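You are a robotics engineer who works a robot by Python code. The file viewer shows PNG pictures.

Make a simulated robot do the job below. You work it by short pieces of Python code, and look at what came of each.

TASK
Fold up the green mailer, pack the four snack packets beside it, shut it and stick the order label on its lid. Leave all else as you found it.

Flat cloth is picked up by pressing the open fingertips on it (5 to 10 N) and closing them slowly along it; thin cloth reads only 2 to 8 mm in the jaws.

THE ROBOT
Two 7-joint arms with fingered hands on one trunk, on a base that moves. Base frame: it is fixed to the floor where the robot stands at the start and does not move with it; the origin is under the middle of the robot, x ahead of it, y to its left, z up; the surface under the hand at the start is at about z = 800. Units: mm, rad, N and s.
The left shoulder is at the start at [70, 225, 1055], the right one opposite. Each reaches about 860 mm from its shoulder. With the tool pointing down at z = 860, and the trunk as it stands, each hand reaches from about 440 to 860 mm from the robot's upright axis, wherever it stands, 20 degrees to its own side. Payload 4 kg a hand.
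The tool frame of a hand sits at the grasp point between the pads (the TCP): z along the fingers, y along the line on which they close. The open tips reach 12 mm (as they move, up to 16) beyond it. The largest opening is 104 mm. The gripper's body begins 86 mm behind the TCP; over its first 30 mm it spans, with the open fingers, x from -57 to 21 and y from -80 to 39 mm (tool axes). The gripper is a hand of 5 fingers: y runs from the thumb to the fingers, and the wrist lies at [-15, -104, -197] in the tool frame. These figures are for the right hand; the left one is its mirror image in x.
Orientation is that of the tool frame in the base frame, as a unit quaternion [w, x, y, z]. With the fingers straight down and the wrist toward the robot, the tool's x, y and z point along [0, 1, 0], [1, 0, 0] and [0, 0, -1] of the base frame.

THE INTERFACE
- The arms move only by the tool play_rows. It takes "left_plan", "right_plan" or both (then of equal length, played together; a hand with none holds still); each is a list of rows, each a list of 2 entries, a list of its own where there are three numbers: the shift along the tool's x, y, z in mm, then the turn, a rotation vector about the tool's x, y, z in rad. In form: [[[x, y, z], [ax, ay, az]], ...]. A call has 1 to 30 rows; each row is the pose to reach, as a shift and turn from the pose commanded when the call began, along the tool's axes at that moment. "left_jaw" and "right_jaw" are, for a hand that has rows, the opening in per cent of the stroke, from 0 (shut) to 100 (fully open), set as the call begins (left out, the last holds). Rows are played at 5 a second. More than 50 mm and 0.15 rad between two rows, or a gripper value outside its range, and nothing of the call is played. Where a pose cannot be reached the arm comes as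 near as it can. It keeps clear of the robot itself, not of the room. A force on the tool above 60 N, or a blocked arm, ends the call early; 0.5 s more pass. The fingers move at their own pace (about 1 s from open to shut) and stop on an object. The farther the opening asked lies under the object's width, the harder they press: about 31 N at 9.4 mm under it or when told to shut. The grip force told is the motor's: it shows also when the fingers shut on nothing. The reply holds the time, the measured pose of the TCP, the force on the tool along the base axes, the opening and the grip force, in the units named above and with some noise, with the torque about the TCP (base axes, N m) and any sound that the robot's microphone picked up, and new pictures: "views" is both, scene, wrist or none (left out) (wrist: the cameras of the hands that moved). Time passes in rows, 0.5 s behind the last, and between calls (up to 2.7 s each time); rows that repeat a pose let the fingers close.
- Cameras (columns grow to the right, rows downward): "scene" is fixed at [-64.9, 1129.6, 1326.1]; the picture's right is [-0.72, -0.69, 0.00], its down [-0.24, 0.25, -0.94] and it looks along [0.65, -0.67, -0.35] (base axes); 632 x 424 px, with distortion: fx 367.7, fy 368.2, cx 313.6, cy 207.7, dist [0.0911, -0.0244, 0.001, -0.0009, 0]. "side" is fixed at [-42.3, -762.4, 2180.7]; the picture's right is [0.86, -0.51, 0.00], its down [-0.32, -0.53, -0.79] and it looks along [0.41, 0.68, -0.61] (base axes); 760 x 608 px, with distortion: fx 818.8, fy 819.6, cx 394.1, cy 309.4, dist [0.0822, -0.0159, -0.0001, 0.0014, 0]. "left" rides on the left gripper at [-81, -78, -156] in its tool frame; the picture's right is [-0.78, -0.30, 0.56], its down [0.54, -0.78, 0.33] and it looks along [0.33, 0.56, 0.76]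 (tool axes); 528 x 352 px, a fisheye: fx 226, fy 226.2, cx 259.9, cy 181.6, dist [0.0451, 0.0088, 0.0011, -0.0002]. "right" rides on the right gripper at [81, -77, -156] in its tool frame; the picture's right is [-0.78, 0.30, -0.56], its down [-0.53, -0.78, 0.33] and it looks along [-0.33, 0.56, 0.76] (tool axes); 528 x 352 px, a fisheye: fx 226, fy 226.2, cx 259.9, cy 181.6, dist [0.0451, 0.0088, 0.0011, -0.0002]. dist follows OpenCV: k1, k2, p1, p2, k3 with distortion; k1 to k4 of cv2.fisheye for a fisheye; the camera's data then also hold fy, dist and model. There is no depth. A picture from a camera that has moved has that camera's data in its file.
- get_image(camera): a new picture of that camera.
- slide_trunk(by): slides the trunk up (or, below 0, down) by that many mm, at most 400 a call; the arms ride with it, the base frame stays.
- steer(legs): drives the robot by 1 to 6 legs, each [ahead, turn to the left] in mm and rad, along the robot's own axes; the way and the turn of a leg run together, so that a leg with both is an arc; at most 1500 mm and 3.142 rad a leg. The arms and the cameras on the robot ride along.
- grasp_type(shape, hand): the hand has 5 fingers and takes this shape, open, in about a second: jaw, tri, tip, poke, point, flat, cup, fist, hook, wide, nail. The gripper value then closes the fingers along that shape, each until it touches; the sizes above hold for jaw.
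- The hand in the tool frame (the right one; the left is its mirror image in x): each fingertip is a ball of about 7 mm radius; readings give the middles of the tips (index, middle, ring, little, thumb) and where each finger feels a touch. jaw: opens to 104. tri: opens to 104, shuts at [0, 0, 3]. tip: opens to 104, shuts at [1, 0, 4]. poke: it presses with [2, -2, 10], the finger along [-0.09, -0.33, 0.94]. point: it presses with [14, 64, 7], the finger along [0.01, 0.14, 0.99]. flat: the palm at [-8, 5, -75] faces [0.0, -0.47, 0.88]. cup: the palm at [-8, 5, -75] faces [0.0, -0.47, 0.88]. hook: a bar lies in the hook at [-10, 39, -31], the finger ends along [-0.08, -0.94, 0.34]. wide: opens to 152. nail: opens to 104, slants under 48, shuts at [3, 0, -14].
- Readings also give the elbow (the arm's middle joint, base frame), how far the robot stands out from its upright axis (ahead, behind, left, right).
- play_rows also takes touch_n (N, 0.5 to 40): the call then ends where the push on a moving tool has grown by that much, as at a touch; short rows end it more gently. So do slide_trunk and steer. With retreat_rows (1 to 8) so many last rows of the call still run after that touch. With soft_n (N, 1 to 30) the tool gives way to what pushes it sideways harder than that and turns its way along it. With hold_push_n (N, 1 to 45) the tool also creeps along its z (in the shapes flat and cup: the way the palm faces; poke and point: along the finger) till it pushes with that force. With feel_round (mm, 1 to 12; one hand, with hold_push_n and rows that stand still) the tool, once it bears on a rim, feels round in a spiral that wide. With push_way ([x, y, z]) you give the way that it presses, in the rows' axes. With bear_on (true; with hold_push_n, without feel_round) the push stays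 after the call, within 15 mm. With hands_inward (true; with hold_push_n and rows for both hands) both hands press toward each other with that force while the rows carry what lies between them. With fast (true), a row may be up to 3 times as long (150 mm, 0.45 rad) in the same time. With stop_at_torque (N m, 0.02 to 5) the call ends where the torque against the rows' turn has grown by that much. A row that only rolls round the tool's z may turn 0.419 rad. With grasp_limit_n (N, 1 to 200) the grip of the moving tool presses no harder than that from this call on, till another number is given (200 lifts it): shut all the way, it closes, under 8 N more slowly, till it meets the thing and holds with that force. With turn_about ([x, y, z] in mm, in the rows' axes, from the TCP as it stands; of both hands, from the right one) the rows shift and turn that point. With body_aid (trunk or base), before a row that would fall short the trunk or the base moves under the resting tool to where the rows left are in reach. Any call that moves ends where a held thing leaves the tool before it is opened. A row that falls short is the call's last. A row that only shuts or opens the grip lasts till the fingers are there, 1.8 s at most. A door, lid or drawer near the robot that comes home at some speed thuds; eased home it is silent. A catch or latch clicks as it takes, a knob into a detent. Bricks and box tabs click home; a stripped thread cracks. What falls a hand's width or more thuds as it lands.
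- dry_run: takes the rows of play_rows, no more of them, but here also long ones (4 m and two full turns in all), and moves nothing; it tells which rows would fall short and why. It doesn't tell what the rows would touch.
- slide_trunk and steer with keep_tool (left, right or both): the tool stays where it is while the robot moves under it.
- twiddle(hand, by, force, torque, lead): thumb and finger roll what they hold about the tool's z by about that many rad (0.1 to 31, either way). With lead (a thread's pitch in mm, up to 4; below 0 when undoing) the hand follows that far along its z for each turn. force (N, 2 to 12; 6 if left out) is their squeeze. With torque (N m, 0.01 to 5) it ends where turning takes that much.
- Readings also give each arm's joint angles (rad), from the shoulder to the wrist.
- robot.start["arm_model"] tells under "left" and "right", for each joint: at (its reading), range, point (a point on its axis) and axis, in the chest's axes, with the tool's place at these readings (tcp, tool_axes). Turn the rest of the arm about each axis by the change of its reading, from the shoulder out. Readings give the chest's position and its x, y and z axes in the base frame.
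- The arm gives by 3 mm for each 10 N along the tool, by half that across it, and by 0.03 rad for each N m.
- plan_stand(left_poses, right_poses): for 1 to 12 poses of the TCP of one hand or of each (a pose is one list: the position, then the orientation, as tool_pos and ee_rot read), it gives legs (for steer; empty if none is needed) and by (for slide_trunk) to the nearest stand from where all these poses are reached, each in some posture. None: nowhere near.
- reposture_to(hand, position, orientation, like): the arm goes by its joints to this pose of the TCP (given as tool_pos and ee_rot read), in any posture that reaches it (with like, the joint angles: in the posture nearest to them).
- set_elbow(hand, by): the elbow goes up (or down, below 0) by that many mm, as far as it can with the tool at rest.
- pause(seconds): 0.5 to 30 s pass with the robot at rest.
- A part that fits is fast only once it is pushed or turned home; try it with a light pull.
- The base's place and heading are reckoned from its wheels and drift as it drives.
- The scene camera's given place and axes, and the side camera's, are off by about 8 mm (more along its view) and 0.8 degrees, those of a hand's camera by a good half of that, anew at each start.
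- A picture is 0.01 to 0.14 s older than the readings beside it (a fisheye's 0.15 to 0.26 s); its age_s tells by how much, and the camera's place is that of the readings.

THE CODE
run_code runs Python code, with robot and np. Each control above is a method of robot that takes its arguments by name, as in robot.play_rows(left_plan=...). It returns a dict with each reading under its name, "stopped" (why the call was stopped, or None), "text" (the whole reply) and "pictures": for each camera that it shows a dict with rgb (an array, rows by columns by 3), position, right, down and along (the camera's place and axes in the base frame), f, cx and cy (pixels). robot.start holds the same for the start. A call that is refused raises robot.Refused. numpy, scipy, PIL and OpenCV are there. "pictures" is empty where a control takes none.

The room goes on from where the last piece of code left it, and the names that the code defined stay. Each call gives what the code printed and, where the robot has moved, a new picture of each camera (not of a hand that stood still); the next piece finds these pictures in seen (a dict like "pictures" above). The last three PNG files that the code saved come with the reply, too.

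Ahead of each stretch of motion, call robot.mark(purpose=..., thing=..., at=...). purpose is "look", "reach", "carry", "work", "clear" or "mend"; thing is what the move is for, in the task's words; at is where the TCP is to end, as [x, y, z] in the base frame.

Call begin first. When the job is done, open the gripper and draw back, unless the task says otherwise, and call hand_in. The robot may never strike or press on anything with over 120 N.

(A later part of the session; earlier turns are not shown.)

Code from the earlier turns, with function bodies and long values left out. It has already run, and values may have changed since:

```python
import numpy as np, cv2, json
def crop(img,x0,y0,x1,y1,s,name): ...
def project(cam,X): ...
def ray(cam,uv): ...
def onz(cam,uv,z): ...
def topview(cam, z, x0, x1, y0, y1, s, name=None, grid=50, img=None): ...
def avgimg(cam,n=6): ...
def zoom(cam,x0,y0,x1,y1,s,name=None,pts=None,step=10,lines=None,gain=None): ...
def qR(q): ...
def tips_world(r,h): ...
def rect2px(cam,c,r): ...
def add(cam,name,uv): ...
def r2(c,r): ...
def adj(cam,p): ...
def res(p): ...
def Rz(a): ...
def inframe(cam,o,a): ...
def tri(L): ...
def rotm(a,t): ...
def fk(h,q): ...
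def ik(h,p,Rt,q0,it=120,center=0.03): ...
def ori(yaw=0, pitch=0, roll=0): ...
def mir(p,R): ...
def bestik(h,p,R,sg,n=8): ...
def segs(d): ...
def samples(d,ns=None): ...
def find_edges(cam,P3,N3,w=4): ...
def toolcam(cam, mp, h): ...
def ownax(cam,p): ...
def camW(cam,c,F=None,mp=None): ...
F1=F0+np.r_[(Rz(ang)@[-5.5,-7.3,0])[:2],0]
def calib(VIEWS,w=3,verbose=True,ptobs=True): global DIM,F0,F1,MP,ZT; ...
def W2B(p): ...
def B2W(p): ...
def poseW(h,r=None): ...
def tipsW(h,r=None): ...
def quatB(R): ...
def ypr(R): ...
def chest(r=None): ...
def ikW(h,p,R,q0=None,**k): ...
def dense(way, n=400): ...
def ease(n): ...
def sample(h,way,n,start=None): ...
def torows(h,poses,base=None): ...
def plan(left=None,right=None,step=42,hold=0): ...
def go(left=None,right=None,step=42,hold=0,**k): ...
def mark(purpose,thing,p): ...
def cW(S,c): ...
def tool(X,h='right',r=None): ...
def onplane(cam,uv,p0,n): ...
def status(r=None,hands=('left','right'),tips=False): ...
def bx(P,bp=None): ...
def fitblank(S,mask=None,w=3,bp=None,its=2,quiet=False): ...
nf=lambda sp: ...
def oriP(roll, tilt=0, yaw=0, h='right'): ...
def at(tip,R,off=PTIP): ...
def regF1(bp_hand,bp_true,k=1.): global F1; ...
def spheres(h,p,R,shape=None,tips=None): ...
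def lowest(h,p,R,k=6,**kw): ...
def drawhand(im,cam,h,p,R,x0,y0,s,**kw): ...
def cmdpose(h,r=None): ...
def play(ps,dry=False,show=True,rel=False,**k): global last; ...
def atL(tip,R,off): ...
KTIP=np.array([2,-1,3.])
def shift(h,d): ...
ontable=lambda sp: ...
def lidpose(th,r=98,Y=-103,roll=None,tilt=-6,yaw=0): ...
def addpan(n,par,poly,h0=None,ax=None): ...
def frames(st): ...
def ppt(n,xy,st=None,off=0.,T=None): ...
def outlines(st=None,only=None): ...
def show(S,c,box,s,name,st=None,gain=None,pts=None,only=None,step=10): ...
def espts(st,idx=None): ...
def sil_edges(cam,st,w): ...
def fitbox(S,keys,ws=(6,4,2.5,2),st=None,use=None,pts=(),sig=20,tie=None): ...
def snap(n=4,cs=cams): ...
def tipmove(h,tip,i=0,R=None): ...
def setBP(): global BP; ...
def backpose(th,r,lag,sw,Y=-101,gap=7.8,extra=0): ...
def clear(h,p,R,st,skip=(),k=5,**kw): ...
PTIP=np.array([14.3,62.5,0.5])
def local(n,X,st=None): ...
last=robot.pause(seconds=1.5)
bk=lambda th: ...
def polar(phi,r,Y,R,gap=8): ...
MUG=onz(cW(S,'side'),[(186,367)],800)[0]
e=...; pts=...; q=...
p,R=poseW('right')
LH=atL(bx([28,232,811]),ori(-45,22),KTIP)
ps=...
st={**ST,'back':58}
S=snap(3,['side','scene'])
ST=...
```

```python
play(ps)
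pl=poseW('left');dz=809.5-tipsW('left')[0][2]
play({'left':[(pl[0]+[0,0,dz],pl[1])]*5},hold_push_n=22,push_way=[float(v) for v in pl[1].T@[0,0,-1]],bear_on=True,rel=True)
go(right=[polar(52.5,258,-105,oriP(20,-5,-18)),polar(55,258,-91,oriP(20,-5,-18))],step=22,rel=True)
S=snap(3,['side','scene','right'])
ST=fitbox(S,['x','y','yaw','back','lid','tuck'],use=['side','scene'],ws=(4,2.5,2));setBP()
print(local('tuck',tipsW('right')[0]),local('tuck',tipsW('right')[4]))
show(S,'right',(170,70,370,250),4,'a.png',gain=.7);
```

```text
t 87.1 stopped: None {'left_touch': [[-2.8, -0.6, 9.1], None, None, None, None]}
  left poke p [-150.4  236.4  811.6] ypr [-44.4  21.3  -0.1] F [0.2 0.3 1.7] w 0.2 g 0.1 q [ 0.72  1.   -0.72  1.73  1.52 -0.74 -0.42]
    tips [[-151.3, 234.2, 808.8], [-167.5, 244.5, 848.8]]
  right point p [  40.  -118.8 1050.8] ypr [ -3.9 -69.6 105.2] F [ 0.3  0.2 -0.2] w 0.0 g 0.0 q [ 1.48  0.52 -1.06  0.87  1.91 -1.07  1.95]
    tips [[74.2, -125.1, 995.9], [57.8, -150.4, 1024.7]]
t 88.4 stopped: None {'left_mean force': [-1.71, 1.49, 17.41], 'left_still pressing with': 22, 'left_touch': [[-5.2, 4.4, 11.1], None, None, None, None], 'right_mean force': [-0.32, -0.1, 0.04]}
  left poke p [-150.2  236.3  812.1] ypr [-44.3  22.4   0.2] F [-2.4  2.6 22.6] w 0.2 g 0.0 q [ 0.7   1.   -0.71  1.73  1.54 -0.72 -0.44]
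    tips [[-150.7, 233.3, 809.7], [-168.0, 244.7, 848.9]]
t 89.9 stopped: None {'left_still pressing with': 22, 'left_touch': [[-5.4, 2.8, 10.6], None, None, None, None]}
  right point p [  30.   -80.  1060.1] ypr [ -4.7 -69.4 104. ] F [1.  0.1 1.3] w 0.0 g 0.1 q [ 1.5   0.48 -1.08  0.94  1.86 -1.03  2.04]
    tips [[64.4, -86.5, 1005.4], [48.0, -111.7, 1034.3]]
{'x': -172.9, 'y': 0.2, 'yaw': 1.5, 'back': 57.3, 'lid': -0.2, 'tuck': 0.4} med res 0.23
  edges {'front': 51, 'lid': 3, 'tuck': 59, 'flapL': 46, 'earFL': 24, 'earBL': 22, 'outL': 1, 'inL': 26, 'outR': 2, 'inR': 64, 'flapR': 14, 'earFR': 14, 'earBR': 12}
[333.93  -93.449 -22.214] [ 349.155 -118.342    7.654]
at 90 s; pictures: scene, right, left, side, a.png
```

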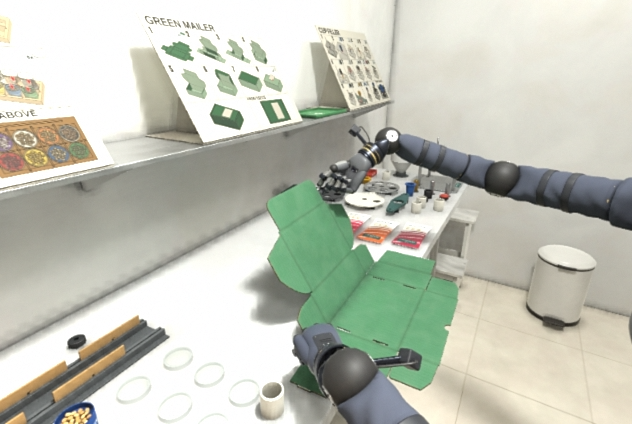

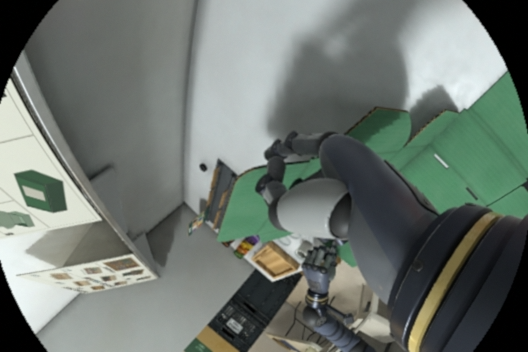

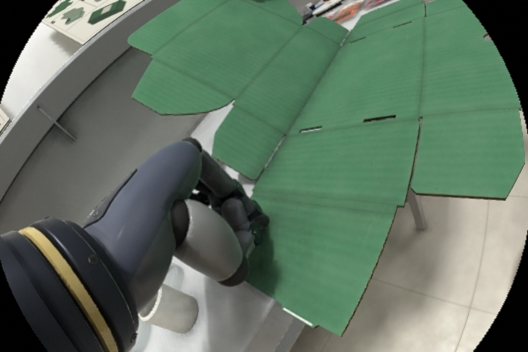

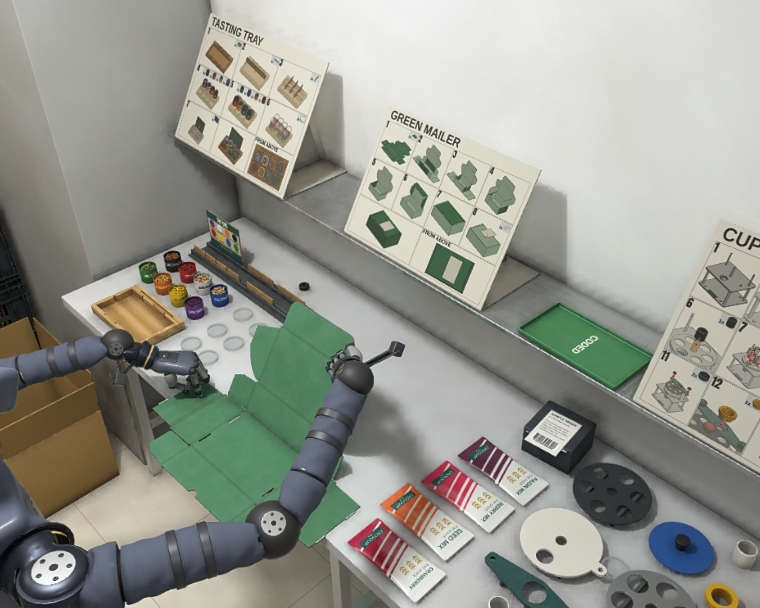

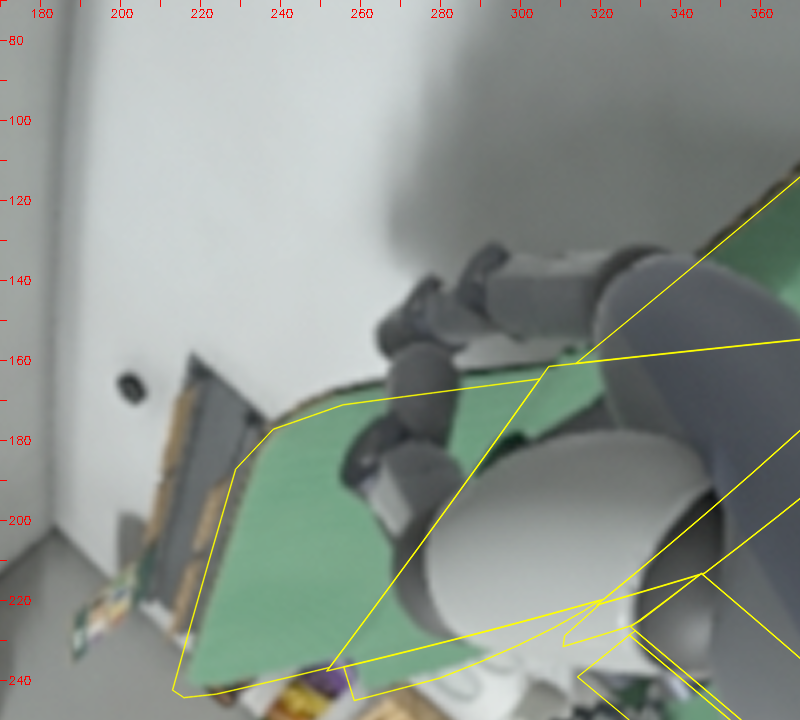

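```python
way=[polar(62,259,-91,oriP(20,-4,-16)),polar(78,260,-91,oriP(20,-3,-12)),polar(95,260,-91,oriP(19,-2,-6)),polar(112,260,-90,oriP(18,0,-2)),polar(130,260,-87,oriP(18,3,0)),polar(152,256,-84,oriP(18,8,0))]
mark('work','back wall of the green mailer',way[-1][0])
go(right=way,step=34,hold=2,rel=True,show='both')
S=snap(3,['side','scene'])
ST.update(back=145,lid=8,tuck=2)
ST=fitbox(S,['x','y','yaw','back','lid','tuck'],use=['side','scene'],ws=(6,4,2.5,2));setBP()
show(S,'scene',(285,225,505,420),4,'a.png');
```

```text
t 93.4 stopped: None {'left_mean force': [-6.63, 2.52, 21.01], 'left_still pressing with': 22, 'left_touch': [[-3.6, 7.1, 11.1], None, None, None, None], 'right_mean force': [0.27, -0.16, 1.59], 'right_touch': [[10.7, 67.7, 4.8], None, None, None, None]}
  left poke p [-150.6  236.3  810.1] ypr [-44.3  22.4   0.2] F [-6.3  3.2 21. ] w 0.2 g 0.0 q [ 0.7   1.   -0.71  1.73  1.54 -0.73 -0.44]
    tips [[-148.5, 231.2, 808.2], [-168.3, 244.7, 846.9]]
  right point p [-346.2  -79.9  981.2] ypr [-22.6 -70.3  66.4] F [-0.4 -0.9  1.3] w 95.9 g 0.1 q [ 1.34  1.23 -1.12  2.38  1.83 -0.97  2.53]
    tips [[-313.4, -87.3, 926.7], [-320.3, -109.8, 960.5]]
{'x': -175.2, 'y': -1.1, 'yaw': 0.5, 'back': 137.0, 'lid': 20.4, 'tuck': 3.5} med res 0.16
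  edges {'base': 59, 'front': 34, 'back': 59, 'tuck': 44, 'earFL': 21, 'earBL': 9, 'outL': 9, 'inL': 27, 'earFR': 5, 'earBR': 19, 'outR': 20, 'inR': 51, 'lid': 1, 'flapR': 17}
at 93 s; pictures: scene, right, side, a.png
```

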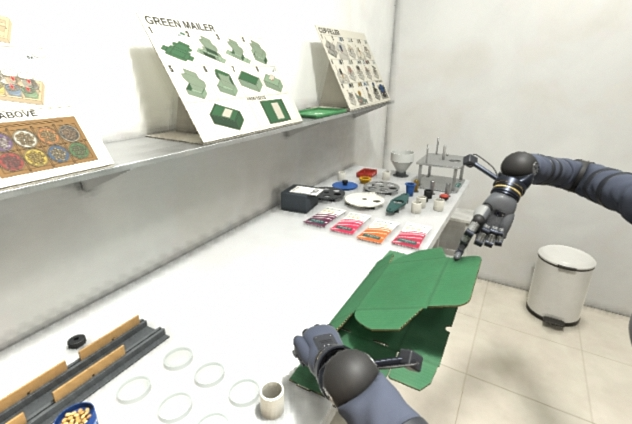

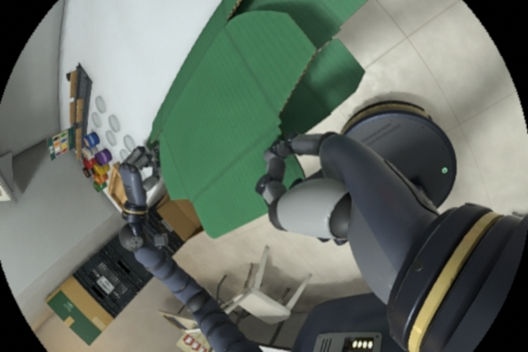

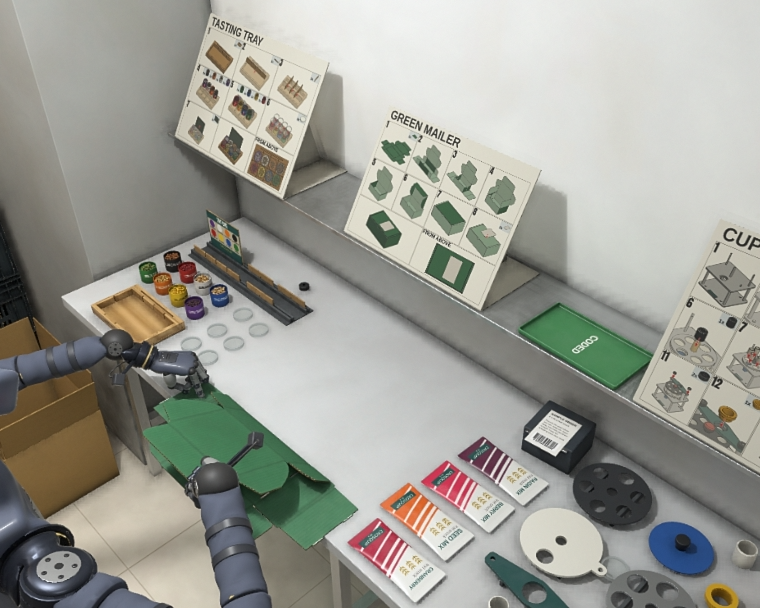

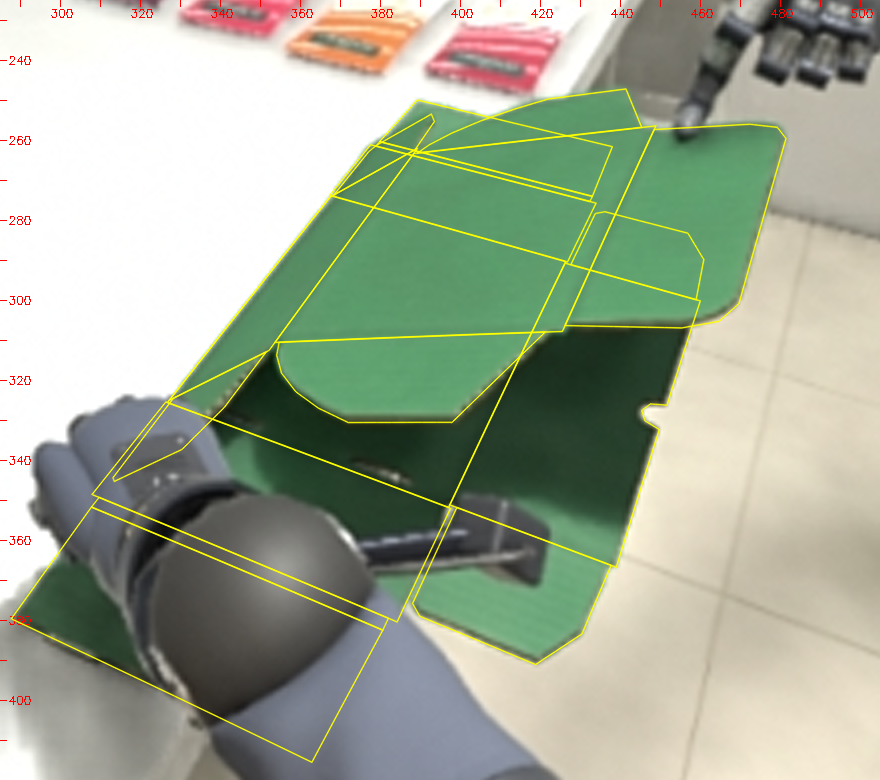

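```python
go(right=[polar(144,256,-85,oriP(18,6,0))],step=20,hold=1,rel=True,show=False)
for i in range(2):
    S=snap(3,['side','scene']);ST.update(back=136,lid=11,tuck=2)
    ST=fitbox(S,['x','y','yaw','back','lid','tuck'],use=['side','scene'],ws=(5,3,2))
    if i==0:
        last=robot.pause(seconds=6);print((np.array(last['right_mean force'])@Rz(F1[2])).round(2))
setBP()
```

```text
{'x': -175.2, 'y': -1.1, 'yaw': 0.5, 'back': 135.0, 'lid': 12.7, 'tuck': 3.4} med res 0.17
  edges {'base': 52, 'front': 44, 'back': 53, 'tuck': 37, 'flapL': 5, 'earFL': 24, 'earBL': 9, 'outL': 9, 'inL': 22, 'earFR': 11, 'earBR': 20, 'outR': 19, 'inR': 49, 'flapR': 15}
[0.17 0.09 0.49]
{'x': -175.2, 'y': -1.0, 'yaw': 0.5, 'back': 134.6, 'lid': 12.6, 'tuck': 3.4} med res 0.16
  edges {'base': 52, 'front': 45, 'back': 54, 'tuck': 36, 'flapL': 4, 'earFL': 24, 'earBL': 9, 'outL': 9, 'inL': 22, 'earFR': 10, 'earBR': 20, 'outR': 20, 'inR': 49, 'flapR': 15}
at 100 s; pictures: scene, right, side
```

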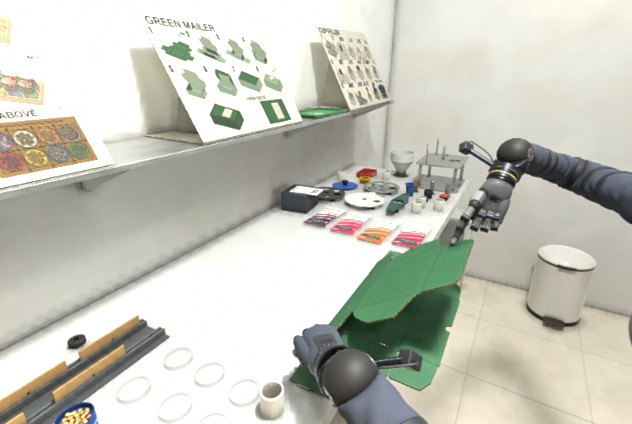

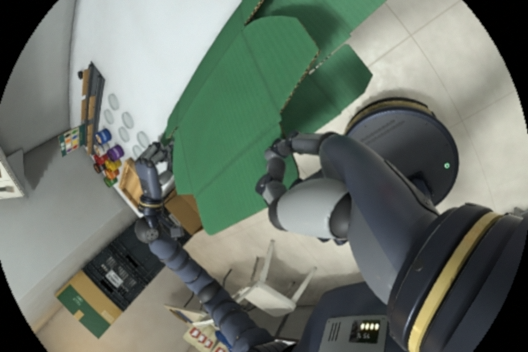

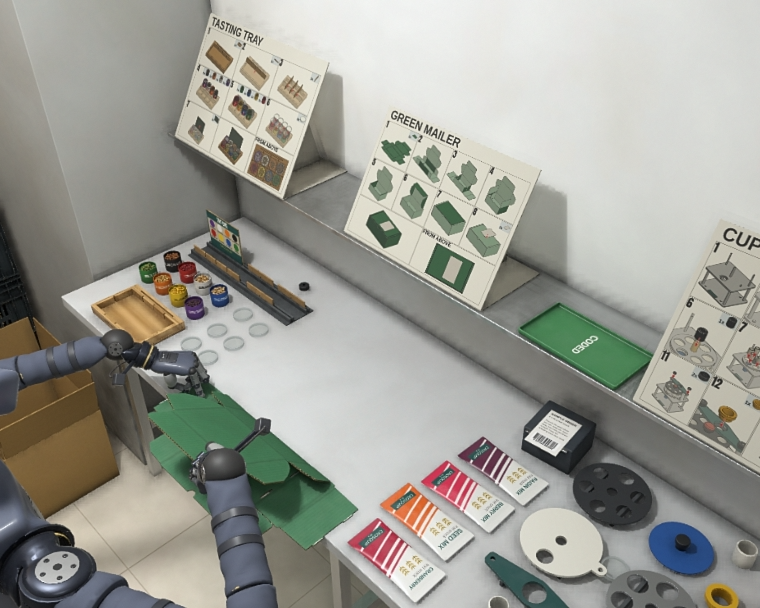

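```python
way=[polar(130,260,-89,oriP(18,2,0)),polar(112,260,-92,oriP(18,0,-2)),polar(95,260,-93,oriP(19,-2,-6)),polar(78,260,-94,oriP(20,-3,-12)),polar(63,259,-96,oriP(20,-4,-16)),polar(60,258,-108,oriP(20,-4,-16)),polar(60,250,-135,oriP(22,-4,-16))]
mark('clear','back wall of the green mailer',way[-1][0])
go(right=way,step=40,hold=1,rel=True,show='both')
S=snap(3,['side','scene'])
ST.update(back=62,lid=5,tuck=1)
ST=fitbox(S,['x','y','yaw','back','lid','tuck','front','earBR','earBL','flapL','flapR'],use=['side','scene'],ws=(12,9,6,4,2.5,2));setBP()
```

```text
t 103.3 stopped: None {'left_still pressing with': 22, 'left_touch': [[-4.5, 5.1, 10.1], None, None, None, None]}
  left poke p [-152.2  236.3  810.7] ypr [-44.3  22.4   0.2] F [-5.   3.7 21.1] w 0.2 g 0.1 q [ 0.7   1.   -0.71  1.73  1.54 -0.73 -0.44]
    tips [[-150.8, 231.6, 808.7], [-170.0, 244.7, 847.5]]
  right point p [  -1.2 -126.4 1069. ] ypr [ -5.6 -67.8 101.1] F [ 0.6  0.4 -0.7] w 96.3 g 0.1 q [ 1.49  0.64 -1.07  1.09  1.91 -1.07  2.02]
    tips [[35.0, -132.8, 1016.7], [18.4, -158.1, 1044.3]]
{'x': -175.4, 'y': -1.0, 'yaw': 0.5, 'back': 74.5, 'lid': 5.0, 'tuck': 2.0, 'front': 0.3, 'earBR': -0.8, 'earBL': -1.3, 'flapL': 0.3, 'flapR': 2.1} med res 0.19
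  edges {'front': 52, 'lid': 5, 'tuck': 53, 'flapL': 45, 'earFL': 24, 'earBL': 22, 'inL': 28, 'flapR': 29, 'earFR': 23, 'earBR': 9, 'inR': 55, 'outR': 1}
at 103 s; pictures: scene, right, side
```

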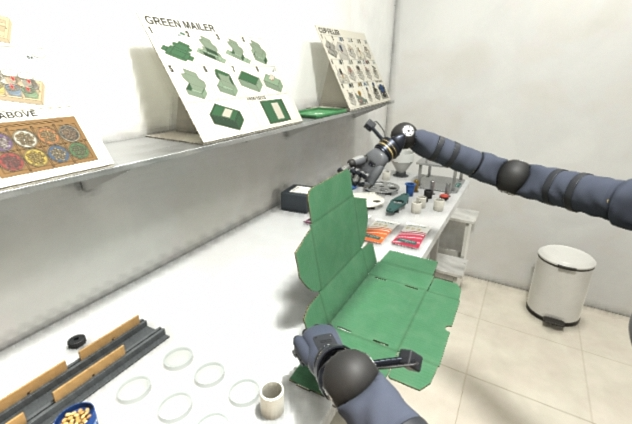

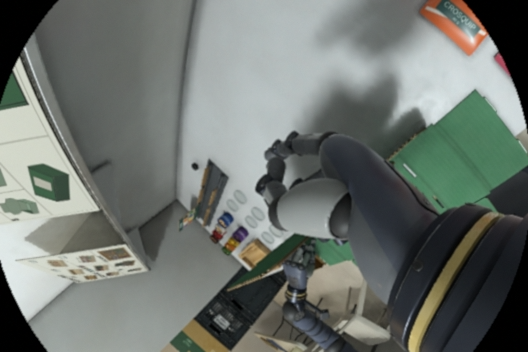

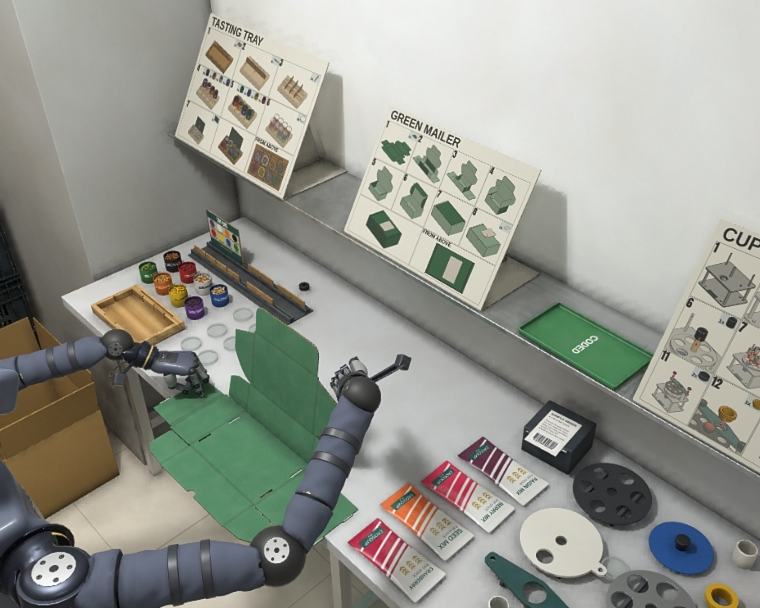

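```python
def fpose(th,r=64,Y=-50,R=None,gap=8):
    t=np.radians(th);R=oriP(3,min(12,th*.1),-25) if R is None else R
    return at(bx([-77.5-r*np.cos(t)-gap*np.sin(t),Y,801+r*np.sin(t)-gap*np.cos(t)]),R,PTIP)
LH=atL(bx([2,55,811]),ori(-82,20),KTIP)
q,e,m,pts=ikW('left',*LH,center=.01);print(q.round(2),e,pts[3].round(),pts[5].round())
q=last['right_joint angles']
pre=fpose(0,r=92,Y=-62,gap=16)
for th,(p,R) in [(0,pre)]+[(th,fpose(th)) for th in(0,30,60,90,115,137)]:
    q,e,m,pts=ikW('right',p,R,q,center=.01);st={**ST,'front':th}
    print(th,p.round(),q.round(2),round(e,1),'elb',pts[3].round(),'wr',pts[5].round(),clear('right',p,R,st,k=5));print('      L',clear('left',*LH,st,skip=('tip0',),k=7))
ps=plan(left=[shift('left',[0,-4,22]),atL(bx([10,150,850]),ori(-62,21),KTIP),atL(bx([2,65,830]),ori(-80,20),KTIP),LH],
  right=[at(bx([150,-215,985]),oriP(18,0,-15),PTIP),at(bx([0,-215,920]),oriP(10,3,-18),PTIP),at(bx([-160,-120,850]),oriP(3,3,-22),PTIP),fpose(0,r=98,Y=-72,gap=-8),pre],step=45)
for (a,b) in zip(ps['left'],ps['right']): print('L',clear('left',*a,ST,k=2),'| R',clear('right',*b,ST,k=3))
play(ps,dry=True);
```

```text
[ 0.95  0.56 -0.86  1.48  1.73 -1.13 -0.87] 1.885037235536209e-13 [-434.  387.  896.] [-180.  220.  964.]
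0 [-360.  -57.  847.] [-0.01  0.62 -0.27  2.51  0.95 -1.29  2.88] 29.4 elb [-641. -416.  779.] wr [-453. -230.  942.] tip0/front 14 f0/front 18 thtip/front 21 f0/earFR 33 thtip/earFR 36
      L th/base 21 thtip/base 21 f0/base 21 th/outL 33 f1/base 37 tip1/base 37 f2/base 39
0 [-333.  -45.  855.] [ 0.07  0.41 -0.23  2.48  0.92 -1.48  2.8 ] 0.0 elb [-617. -355.  749.] wr [-434. -215.  958.] f0/front -7 tip0/front -4 thtip/front 15 f0/earFR 17 f1/front 27
      L th/base 21 thtip/base 21 f0/base 21 th/outL 33 f1/base 37 tip1/base 37 f2/base 39
30 [-327.  -42.  888.] [ 0.25  0.37 -0.26  2.49  0.95 -1.66  2.94] 0.0 elb [-563. -343.  758.] wr [-426. -207. 1001.] f0/front -0 tip0/front 0 thtip/front 10 f0/earFR 21 f1/front 29
      L th/base 21 thtip/base 21 f0/base 21 th/outL 33 f1/base 37 tip1/base 37 f2/base 39
60 [-305.  -39.  914.] [ 0.44  0.32 -0.27  2.42  0.99 -1.8   3.  ] 0.2 elb [-509. -325.  775.] wr [-402. -198. 1037.] tip0/front 0 f0/front 5 thtip/front 12 f0/earFR 27 th/front 32
      L th/base 21 thtip/base 21 f0/base 21 th/outL 33 f1/base 37 tip1/base 37 f2/base 39
90 [-272.  -36.  926.] [ 0.57  0.29 -0.3   2.3   1.   -1.86  3.  ] 0.5 elb [-472. -314.  795.] wr [-366. -189. 1059.] tip0/front 0 f0/front 8 thtip/front 18 f0/earFR 34 th/front 38
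      L th/base 21 thtip/base 21 f0/base 21 th/outL 33 f1/base 37 tip1/base 37 f2/base 39
115 [-244.  -33.  923.] [ 0.66  0.34 -0.37  2.18  1.02 -1.81  3.  ] 0.5 elb [-452. -328.  817.] wr [-335. -181. 1064.] tip0/front 0 f0/front 10 thtip/front 26 f0/earFR 38 th/front 45
      L th/base 21 thtip/base 21 f0/base 21 th/front 26 th/earFL 27 f0/front 33 wrist/earFL 33
137 [-222.  -33.  911.] [ 0.7   0.41 -0.45  2.1   1.05 -1.69  2.99] 0.0 elb [-448. -350.  831.] wr [-313. -179. 1053.] tip0/front 0 f0/front 10 thtip/front 32 f0/earFR 40 tip0/base 42
      L th/front 3 th/earFL 6 thtip/front 8 f0/front 10 th/base 21 thtip/base 21 f0/base 21
L tip0/inL 9 tip0/topL 22 | R f3/flapR 26 f2/flapR 33 palm/flapR 38
L tip0/inL 25 tip0/topL 29 | R f2/flapR 37 f3/flapR 39 f1/flapR 43
L tip0/inL 33 tip0/topL 33 | R tip0/flapR 43 f0/flapR 52 f1/flapR 58
L tip0/outL 37 tip0/topL 38 | R tip0/flapR 29 f0/flapR 47 thtip/flapR 56
L tip0/outL 40 tip0/topL 45 | R tip0/flapR 48 f0/flapR 65 thtip/flapR 76
L tip0/outL 41 f3/flapL 50 | R tip0/flapR 85 tip0/earBR 96 f0/flapR 99
L tip0/outL 42 f3/flapL 46 | R tip0/inR 104 tip0/topR 104 tip0/outR 104
L tip0/outL 41 tip0/base 42 | R tip0/outR 89 tip0/topR 89 tip0/inR 90
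L tip0/base 39 tip0/outL 40 | R tip0/earFR 76 tip0/outR 78 f0/earFR 78
L tip0/base 36 tip0/outL 42 | R tip0/earFR 61 f0/earFR 64 tip0/front 69
L tip0/base 31 f3/lid 47 | R tip0/front 42 tip0/earFR 42 f0/earFR 47
L tip0/base 23 th/base 41 | R tip0/front 22 f0/front 30 tip0/earFR 33
L tip0/base 11 th/base 29 | R tip0/front 11 f0/front 20 thtip/front 34
L tip0/base 3 th/base 21 | R tip0/front 14 f0/front 18 thtip/front 20
14 rows: right hand would fall short: row 12, 13, 14 (row 12: joint 4 at its end (1 is at the shoulder); short by 45.0 mm and 0.052 rad; the last pose is in reach with the trunk moved by 50.0 mm; with body_aid the robot looks for a place from which the rows are in reach)
at 103 s; pictures: scene, side
```

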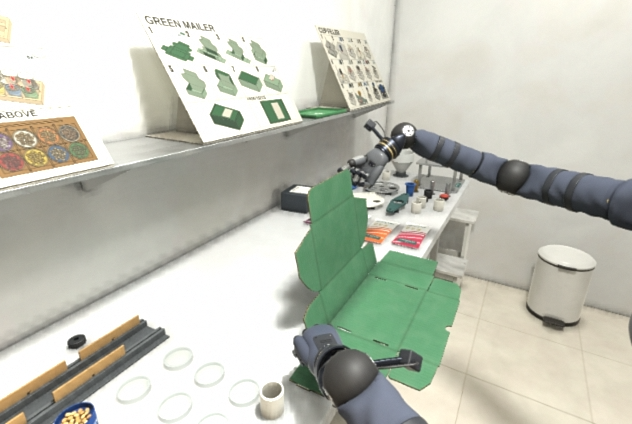

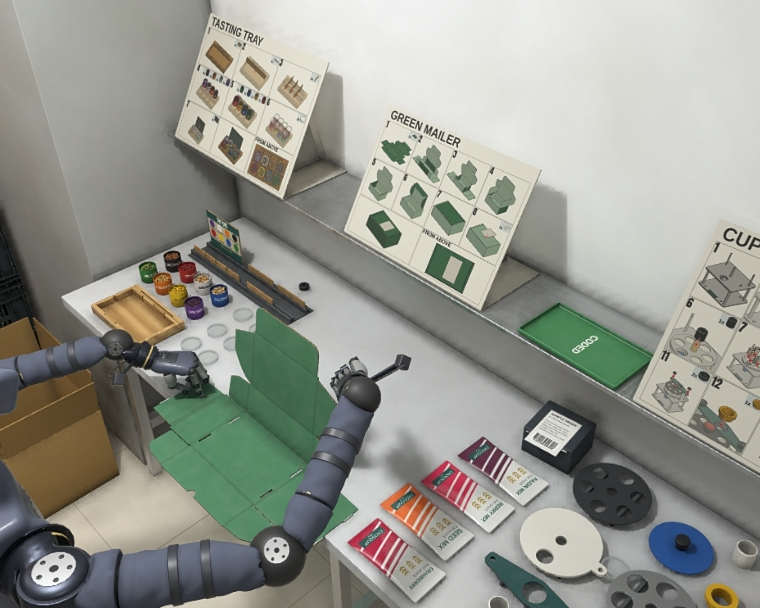

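```python
def ikT(h,p,R,q0,dz=0,**k): 
    q,e,m,pts=ikW(h,np.array(p)-[0,0,dz],R,q0,**k);return q,e,m,pts+[0,0,dz]
q0=[0.5,.8,-.7,2.2,1.2,-.9,2.2]
for dz in(0,70):
  for Y in(-75,):
    for roll,tilt,yaw in[(15,-15,-20),(30,-15,-20),(30,-15,-10),(45,-15,-10),(45,-5,-10)]:
        o=[]
        for th,r_,g in((0,92,16),(0,66,8),(60,64,8),(137,64,8)):
            R=oriP(roll,tilt+th*.18,yaw);p,R=fpose(th,r_,Y,R,g);q,e,m,pts=ikT('right',p,R,q0,dz,it=50,center=.02)
            o.append('%d:e%.0f j4 %.2f j7 %.2f'%(th,e,q[3],q[6]))
        print(dz,Y,roll,tilt,yaw,o,clear('right',*fpose(0,66,Y,oriP(roll,tilt,yaw)),ST,k=4))
```

```text
0 -75 15 -15 -20 ['0:e0 j4 2.48 j7 2.51', '0:e0 j4 2.44 j7 2.52', '60:e0 j4 2.50 j7 2.83', '137:e0 j4 2.19 j7 2.84'] tip0/front 1 f0/front 2 f0/earFR 6 thtip/front 7
0 -75 30 -15 -20 ['0:e0 j4 2.51 j7 2.41', '0:e0 j4 2.47 j7 2.42', '60:e55 j4 2.51 j7 2.68', '137:e0 j4 2.31 j7 2.70'] tip0/front 1 f0/front 3 thtip/front 9 f0/earFR 9
0 -75 30 -15 -10 ['0:e0 j4 2.42 j7 2.15', '0:e0 j4 2.38 j7 2.12', '60:e0 j4 2.48 j7 2.50', '137:e0 j4 2.23 j7 2.49'] tip0/front 1 f0/front 2 f0/earFR 4 thtip/front 5
0 -75 45 -15 -10 ['0:e0 j4 2.40 j7 2.12', '0:e0 j4 2.37 j7 2.11', '60:e11 j4 2.51 j7 2.38', '137:e0 j4 2.32 j7 2.35'] tip0/front 1 f0/front 4 f0/earFR 7 thtip/front 7
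0 -75 45 -5 -10 ['0:e0 j4 2.51 j7 2.29', '0:e0 j4 2.47 j7 2.27', '60:e48 j4 2.51 j7 2.46', '137:e0 j4 2.32 j7 2.39'] f0/front -2 tip0/front 0 f0/earFR 1 thtip/front 10
70 -75 15 -15 -20 ['0:e0 j4 2.30 j7 2.28', '0:e0 j4 2.27 j7 2.28', '60:e0 j4 2.41 j7 2.67', '137:e0 j4 2.16 j7 2.72'] tip0/front 1 f0/front 2 f0/earFR 6 thtip/front 7
70 -75 30 -15 -20 ['0:e0 j4 2.30 j7 2.25', '0:e0 j4 2.28 j7 2.25', '60:e0 j4 2.46 j7 2.53', '137:e0 j4 2.25 j7 2.58'] tip0/front 1 f0/front 3 thtip/front 9 f0/earFR 9
70 -75 30 -15 -10 ['0:e0 j4 2.23 j7 1.97', '0:e0 j4 2.20 j7 1.53', '60:e0 j4 2.37 j7 2.34', '137:e0 j4 2.17 j7 2.38'] tip0/front 1 f0/front 2 f0/earFR 4 thtip/front 5
70 -75 45 -15 -10 ['0:e0 j4 2.19 j7 1.95', '0:e0 j4 2.17 j7 1.92', '60:e0 j4 2.38 j7 2.23', '137:e0 j4 2.23 j7 2.24'] tip0/front 1 f0/front 4 f0/earFR 7 thtip/front 7
70 -75 45 -5 -10 ['0:e0 j4 2.31 j7 2.13', '0:e0 j4 2.28 j7 2.12', '60:e0 j4 2.46 j7 2.33', '137:e0 j4 2.26 j7 2.31'] f0/front -2 tip0/front 0 f0/earFR 1 thtip/front 10
at 103 s; pictures: none, as the robot has not moved
```

```python
def fpose(th,r=64,Y=-68,gap=8):
    t=np.radians(th);R=oriP(22,-15+th*.18,-17)
    return at(bx([-77.5-r*np.cos(t)-gap*np.sin(t),Y,801+r*np.sin(t)-gap*np.cos(t)]),R,PTIP)
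mark('reach','front wall of the green mailer',fpose(0)[0])
last=robot.slide_trunk(by=60);status()
LH=atL(bx([2,55,813]),ori(-82,20),KTIP)
ps=plan(left=[atL(bx([10,150,862]),ori(-62,21),KTIP),atL(bx([2,68,838]),ori(-80,20),KTIP),LH],
  right=[at(bx([140,-222,1030]),oriP(22,-3,-15),PTIP),at(bx([0,-215,940]),oriP(22,-6,-16),PTIP),at(bx([-160,-125,850]),oriP(22,-12,-17),PTIP),fpose(0,r=100,Y=-85,gap=-8),fpose(0,r=93,Y=-78,gap=14),fpose(0,r=72,Y=-70,gap=15)],step=42)
for (a,b) in zip(ps['left'],ps['right']): print('L',clear('left',*a,ST,k=2),'| R',clear('right',*b,ST,k=3))
play(ps,dry=True);
```

```text
t 104.6 stopped: None 
  left poke p [-151.   235.7  853.2] ypr [-44.5  21.2  -0.2] F [ 0.5 -0.   0. ] w 0.2 g 0.1 q [ 0.69  0.99 -0.73  1.71  1.52 -0.72 -0.45]
  right point p [   2.2 -125.9 1125.4] ypr [ -5.7 -68.  101. ] F [1.2 0.5 0.2] w 96.3 g 0.0 q [ 1.48  0.64 -1.08  1.09  1.92 -1.06  2.02]
L tip0/inL 43 tip0/topL 46 | R f2/tuck 63 f3/tuck 66 f1/tuck 69
L tip0/inL 46 tip0/topL 46 | R f3/flapR 78 f2/flapR 81 f0/flapR 83
L tip0/topL 48 tip0/outL 49 | R tip0/flapR 69 f0/flapR 73 f2/flapR 83
L tip0/outL 51 tip0/topL 51 | R tip0/flapR 50 f0/flapR 62 thtip/flapR 84
L tip0/outL 52 f3/flapL 54 | R tip0/flapR 39 f0/flapR 57 thtip/flapR 76
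L f3/flapL 50 tip0/outL 53 | R tip0/flapR 53 f0/flapR 70 thtip/flapR 86
L f3/flapL 47 f2/flapL 53 | R tip0/flapR 75 f0/flapR 90 thtip/flapR 107
L f3/flapL 47 tip0/outL 53 | R tip0/flapR 102 f0/flapR 116 tip0/earBR 118
L f3/flapL 48 tip0/outL 52 | R f0/inR 114 tip0/inR 114 tip0/topR 115
L f3/flapL 48 tip0/base 50 | R f0/inR 98 tip0/inR 98 f0/topR 98
L tip0/base 47 f3/flapL 49 | R f0/earFR 83 tip0/earFR 83 tip0/outR 87
L tip0/base 44 f3/lid 49 | R f0/earFR 67 tip0/earFR 67 tip0/front 80
L tip0/base 39 f3/lid 49 | R f0/earFR 48 tip0/earFR 48 tip0/front 53
L tip0/base 32 f3/lid 48 | R tip0/front 29 tip0/earFR 30 f0/front 31
L tip0/base 20 f0/base 39 | R tip0/front 15 f0/front 21 f0/earFR 27
L tip0/base 10 f0/base 28 | R tip0/front 10 f0/front 16 thtip/front 20
L tip0/base 4 f0/base 22 | R thtip/front 6 tip0/front 8 f0/front 10
17 rows: every row is in reach
at 105 s; pictures: scene, right, left, side
```

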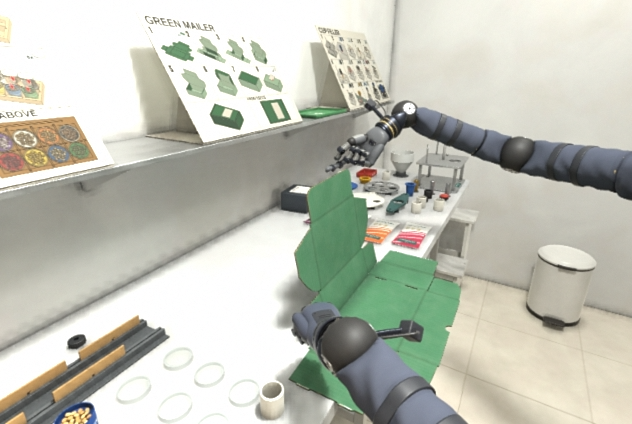

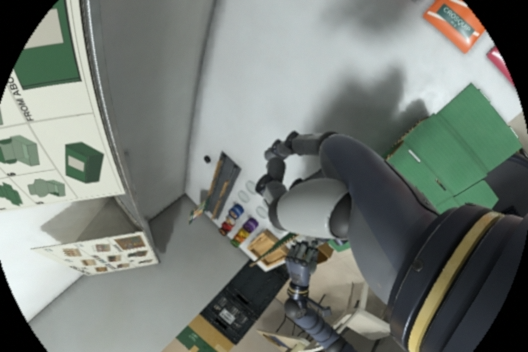

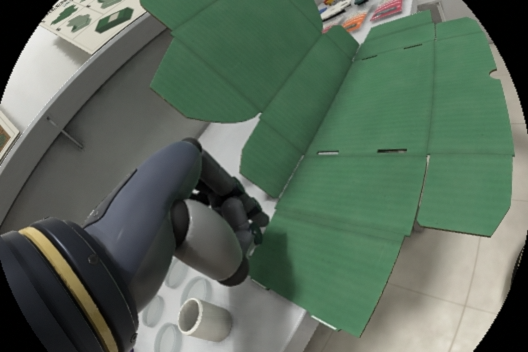

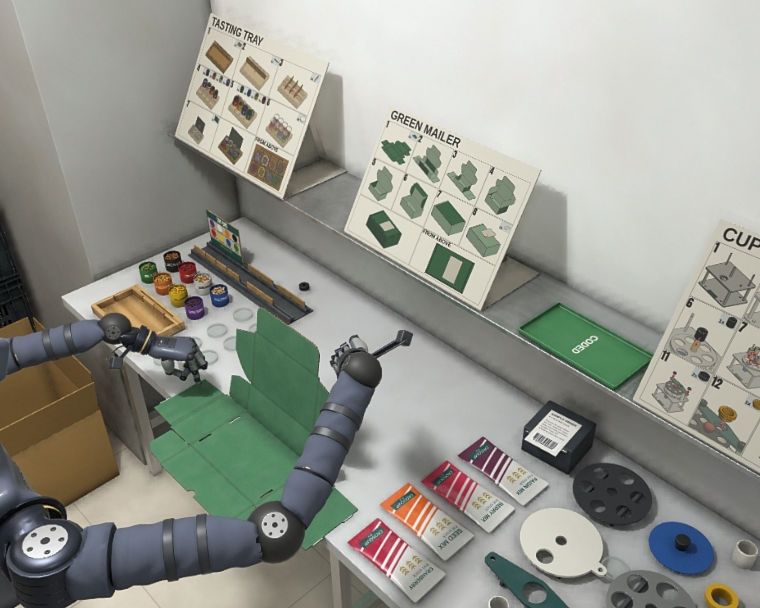

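```python
LH=atL(bx([2,55,818]),ori(-82,20),KTIP)
ps=plan(left=[atL(bx([10,150,862]),ori(-62,21),KTIP),atL(bx([2,68,840]),ori(-80,20),KTIP),LH],
  right=[at(bx([140,-222,1030]),oriP(22,-3,-15),PTIP),at(bx([0,-215,940]),oriP(22,-6,-16),PTIP),at(bx([-160,-125,850]),oriP(22,-12,-17),PTIP),fpose(0,r=100,Y=-85,gap=-12),fpose(0,r=94,Y=-78,gap=13)],step=44)
play(ps)
def press(h,N,ztip=809.5,n=6,**k):
    p,R=poseW(h);dz=min(ztip-tipsW(h)[0][2],0)
    return play({h:[(p+[0,0,dz*.6],R)]+[(p+[0,0,dz],R)]*(n-1)},hold_push_n=N,push_way=[float(v) for v in R.T@[0,0,-1]],bear_on=True,rel=True,**k)
mark('work','base of the green mailer',LH[0]-[0,0,8])
press('left',30)
S=snap(3,['side','scene'])
ST=fitbox(S,['x','y','yaw','back','lid','tuck','front'],use=['side','scene'],ws=(4,2.5,2));setBP()
```

```text
t 108.8 stopped: None 
  left poke p [-169.9   54.2  821.8] ypr [-81.9  19.9  -0.3] F [-0.7  0.5 -1.1] w 0.2 g 0.1 q [ 0.87  0.53 -0.88  1.42  1.72 -1.08 -0.98]
    tips [[-171.9, 51.7, 818.7], [-178.4, 70.2, 859.4]]
  right point p [-383.1  -86.3  838.9] ypr [ 15.  -63.1 124.9] F [-0.2  0.6  0.4] w 96.3 g 0.1 q [ 0.09  1.22 -1.    2.32  2.46  0.1   0.97]
    tips [[-343.6, -84.2, 788.7], [-362.3, -113.6, 810.3]]
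t 110.5 stopped: None {'left_mean force': [-4.32, 1.75, 26.18], 'left_still pressing with': 30, 'left_touch': [[-5.4, 2.7, 10.7], None, None, None, None], 'right_mean force': [0.13, -0.03, -0.12]}
  left poke p [-171.4   54.5  810.4] ypr [-82.2  21.1   0.1] F [-3.5  2.4 28.5] w 0.2 g 0.0 q [ 0.85  0.52 -0.86  1.39  1.73 -1.07 -1.03]
    tips [[-172.9, 52.9, 807.4], [-180.2, 71.3, 847.6]]
{'x': -174.9, 'y': -1.7, 'yaw': 0.3, 'back': 74.3, 'lid': 5.1, 'tuck': 2.3, 'front': -0.2} med res 0.25
  edges {'front': 52, 'lid': 5, 'tuck': 60, 'flapL': 45, 'earFL': 10, 'earBL': 21, 'inL': 45, 'flapR': 44, 'earFR': 28, 'earBR': 21, 'outR': 3, 'inR': 70, 'outL': 1}
at 111 s; pictures: scene, right, left, side
```

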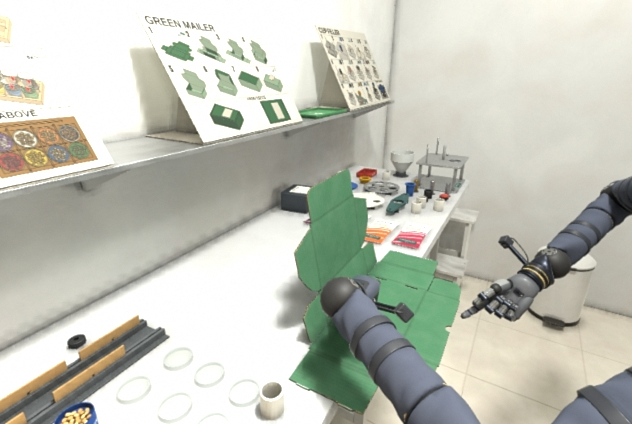

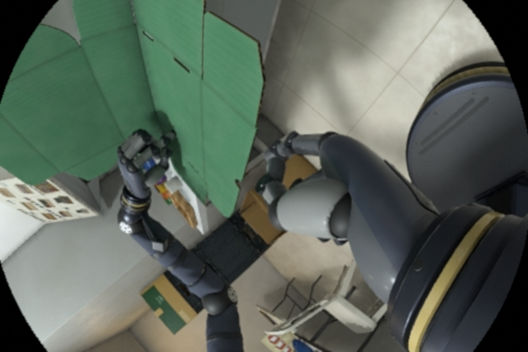

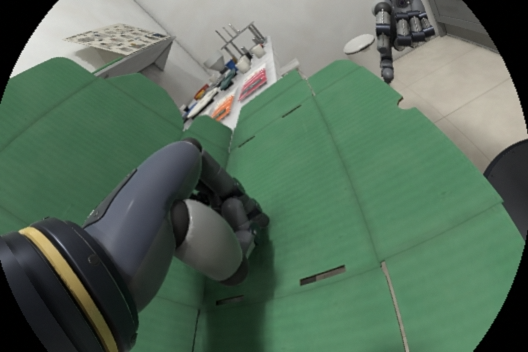

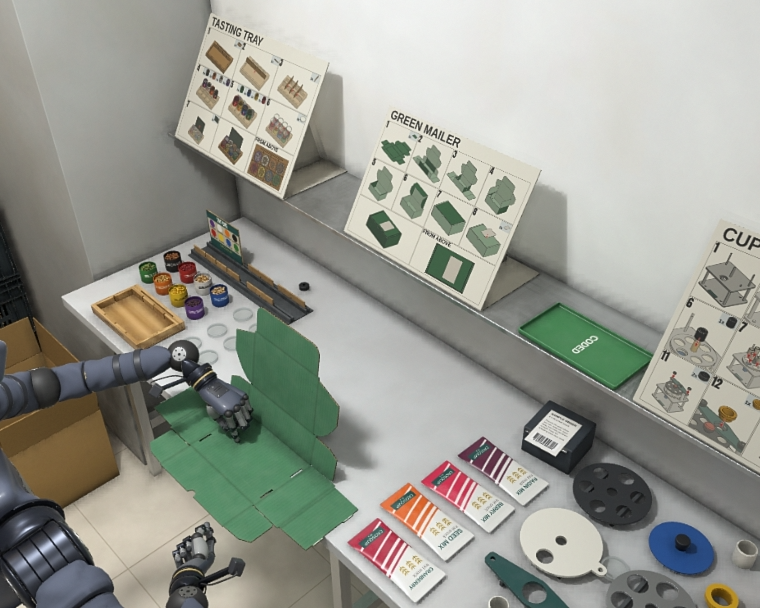

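```python
way=[fpose(0,r=76,Y=-72,gap=13),fpose(0,r=66,gap=11),fpose(12,r=65),fpose(35),fpose(60),fpose(85),fpose(108),fpose(130)]
ps=plan(right=way,step=20,hold=2)
d=play(ps,dry=True,rel=True)
if 'every row is in reach' in d['text']:
    mark('work','front wall of the green mailer',way[-1][0])
    play(ps,rel=True,show='both')
    S=snap(3,['side','scene']);ST.update(front=126)
    ST=fitbox(S,['x','y','yaw','back','lid','front','earFL','earFR'],use=['side','scene'],ws=(5,4,2.5,2));setBP()
```

```text
13 rows: right hand would fall short: row 8, 9, 10, 11, 12, 13 (row 8: joint 3, 5 at its end (1 is at the shoulder); short by 10.0 mm and 0.035 rad; another posture of the arm reaches the last pose; with body_aid the robot looks for a place from which the rows are in reach)
at 111 s; pictures: scene, side
```

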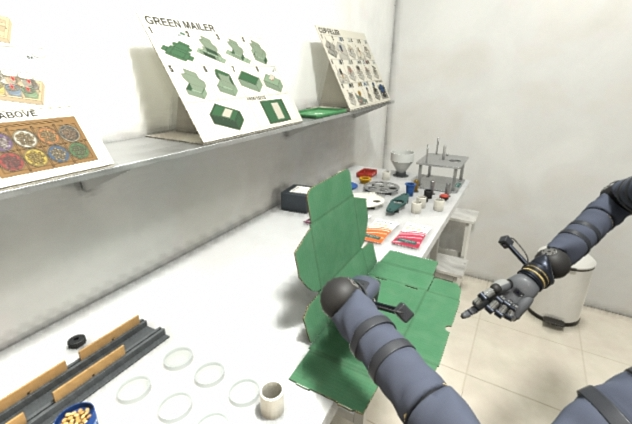

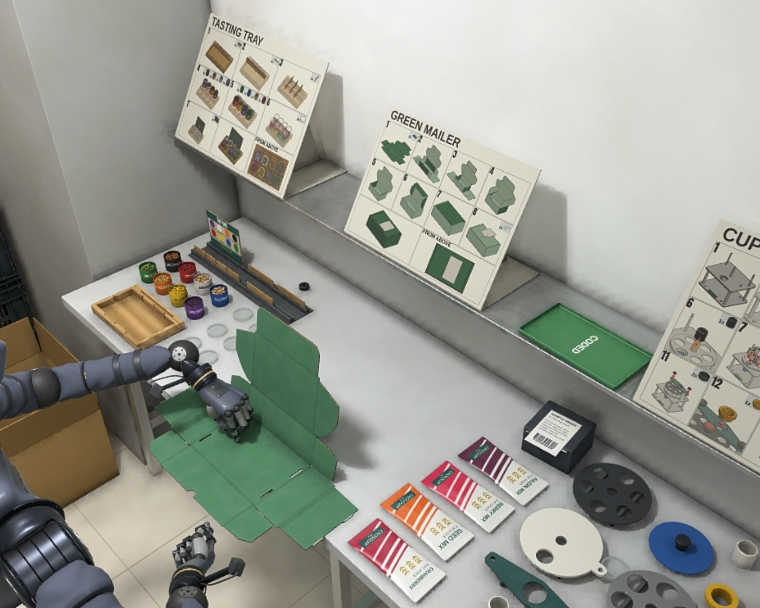

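```python
def nullwalk(h,sgn,n=10,stp=0.12):
    q=np.array(last[h+'_joint angles']);c,A=chest();x0,R0,pts,_=fk(h,q);prev=None
    for i in range(n*3+1):
        x,R,pts,axs=fk(h,q);J=np.vstack([np.cross(axs,x-pts).T/300,axs.T]);v=np.linalg.svd(J)[2][-1]
        if prev is None: v=v*np.sign((fk(h,q+1e-3*v)[2][3]-pts[3])[2])*sgn
        else: v=v*np.sign(v@prev)
        prev=v
        if i%3==0: print(q.round(2),B2W(pts[3]@A.T+c).round())
        q=ik(h,x0,R0,q+stp/3*v*3,it=5,center=0)[0]
nullwalk('right',-1,9);print();nullwalk('right',1,4)
```

```text
[ 0.1   1.22 -1.01  2.32  2.46  0.1   0.97] [-634. -532.  987.]
[ 0.04  1.21 -0.94  2.32  2.7   0.08  0.72] [-640. -531.  982.]
[ 0.01  1.2  -0.91  2.32  2.86  0.08  0.54] [-643. -530.  980.]
[ 0.01  1.2  -0.91  2.32  2.86  0.08  0.54] [-643. -530.  980.]
[ 0.01  1.2  -0.91  2.32  2.86  0.08  0.54] [-643. -530.  980.]
[ 0.01  1.2  -0.91  2.32  2.86  0.08  0.54] [-643. -530.  980.]
[ 0.01  1.2  -0.91  2.32  2.86  0.08  0.54] [-643. -530.  980.]
[ 0.01  1.2  -0.91  2.32  2.86  0.08  0.54] [-643. -530.  980.]
[ 0.01  1.2  -0.91  2.32  2.86  0.08  0.54] [-643. -530.  980.]
[ 0.01  1.2  -0.91  2.32  2.86  0.08  0.54] [-643. -530.  980.]

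[ 0.1   1.22 -1.01  2.32  2.46  0.1   0.97] [-634. -532.  987.]
[ 0.19  1.24 -1.11  2.32  2.24  0.12  1.21] [-625. -534.  994.]
[ 0.34  1.26 -1.28  2.32  2.06  0.17  1.41] [-611. -535. 1003.]
[ 0.54  1.27 -1.51  2.32  1.94  0.23  1.55] [-595. -536. 1014.]
[ 0.77  1.27 -1.76  2.32  1.88  0.29  1.64] [-578. -535. 1027.]
at 111 s; pictures: none, as the robot has not moved
```

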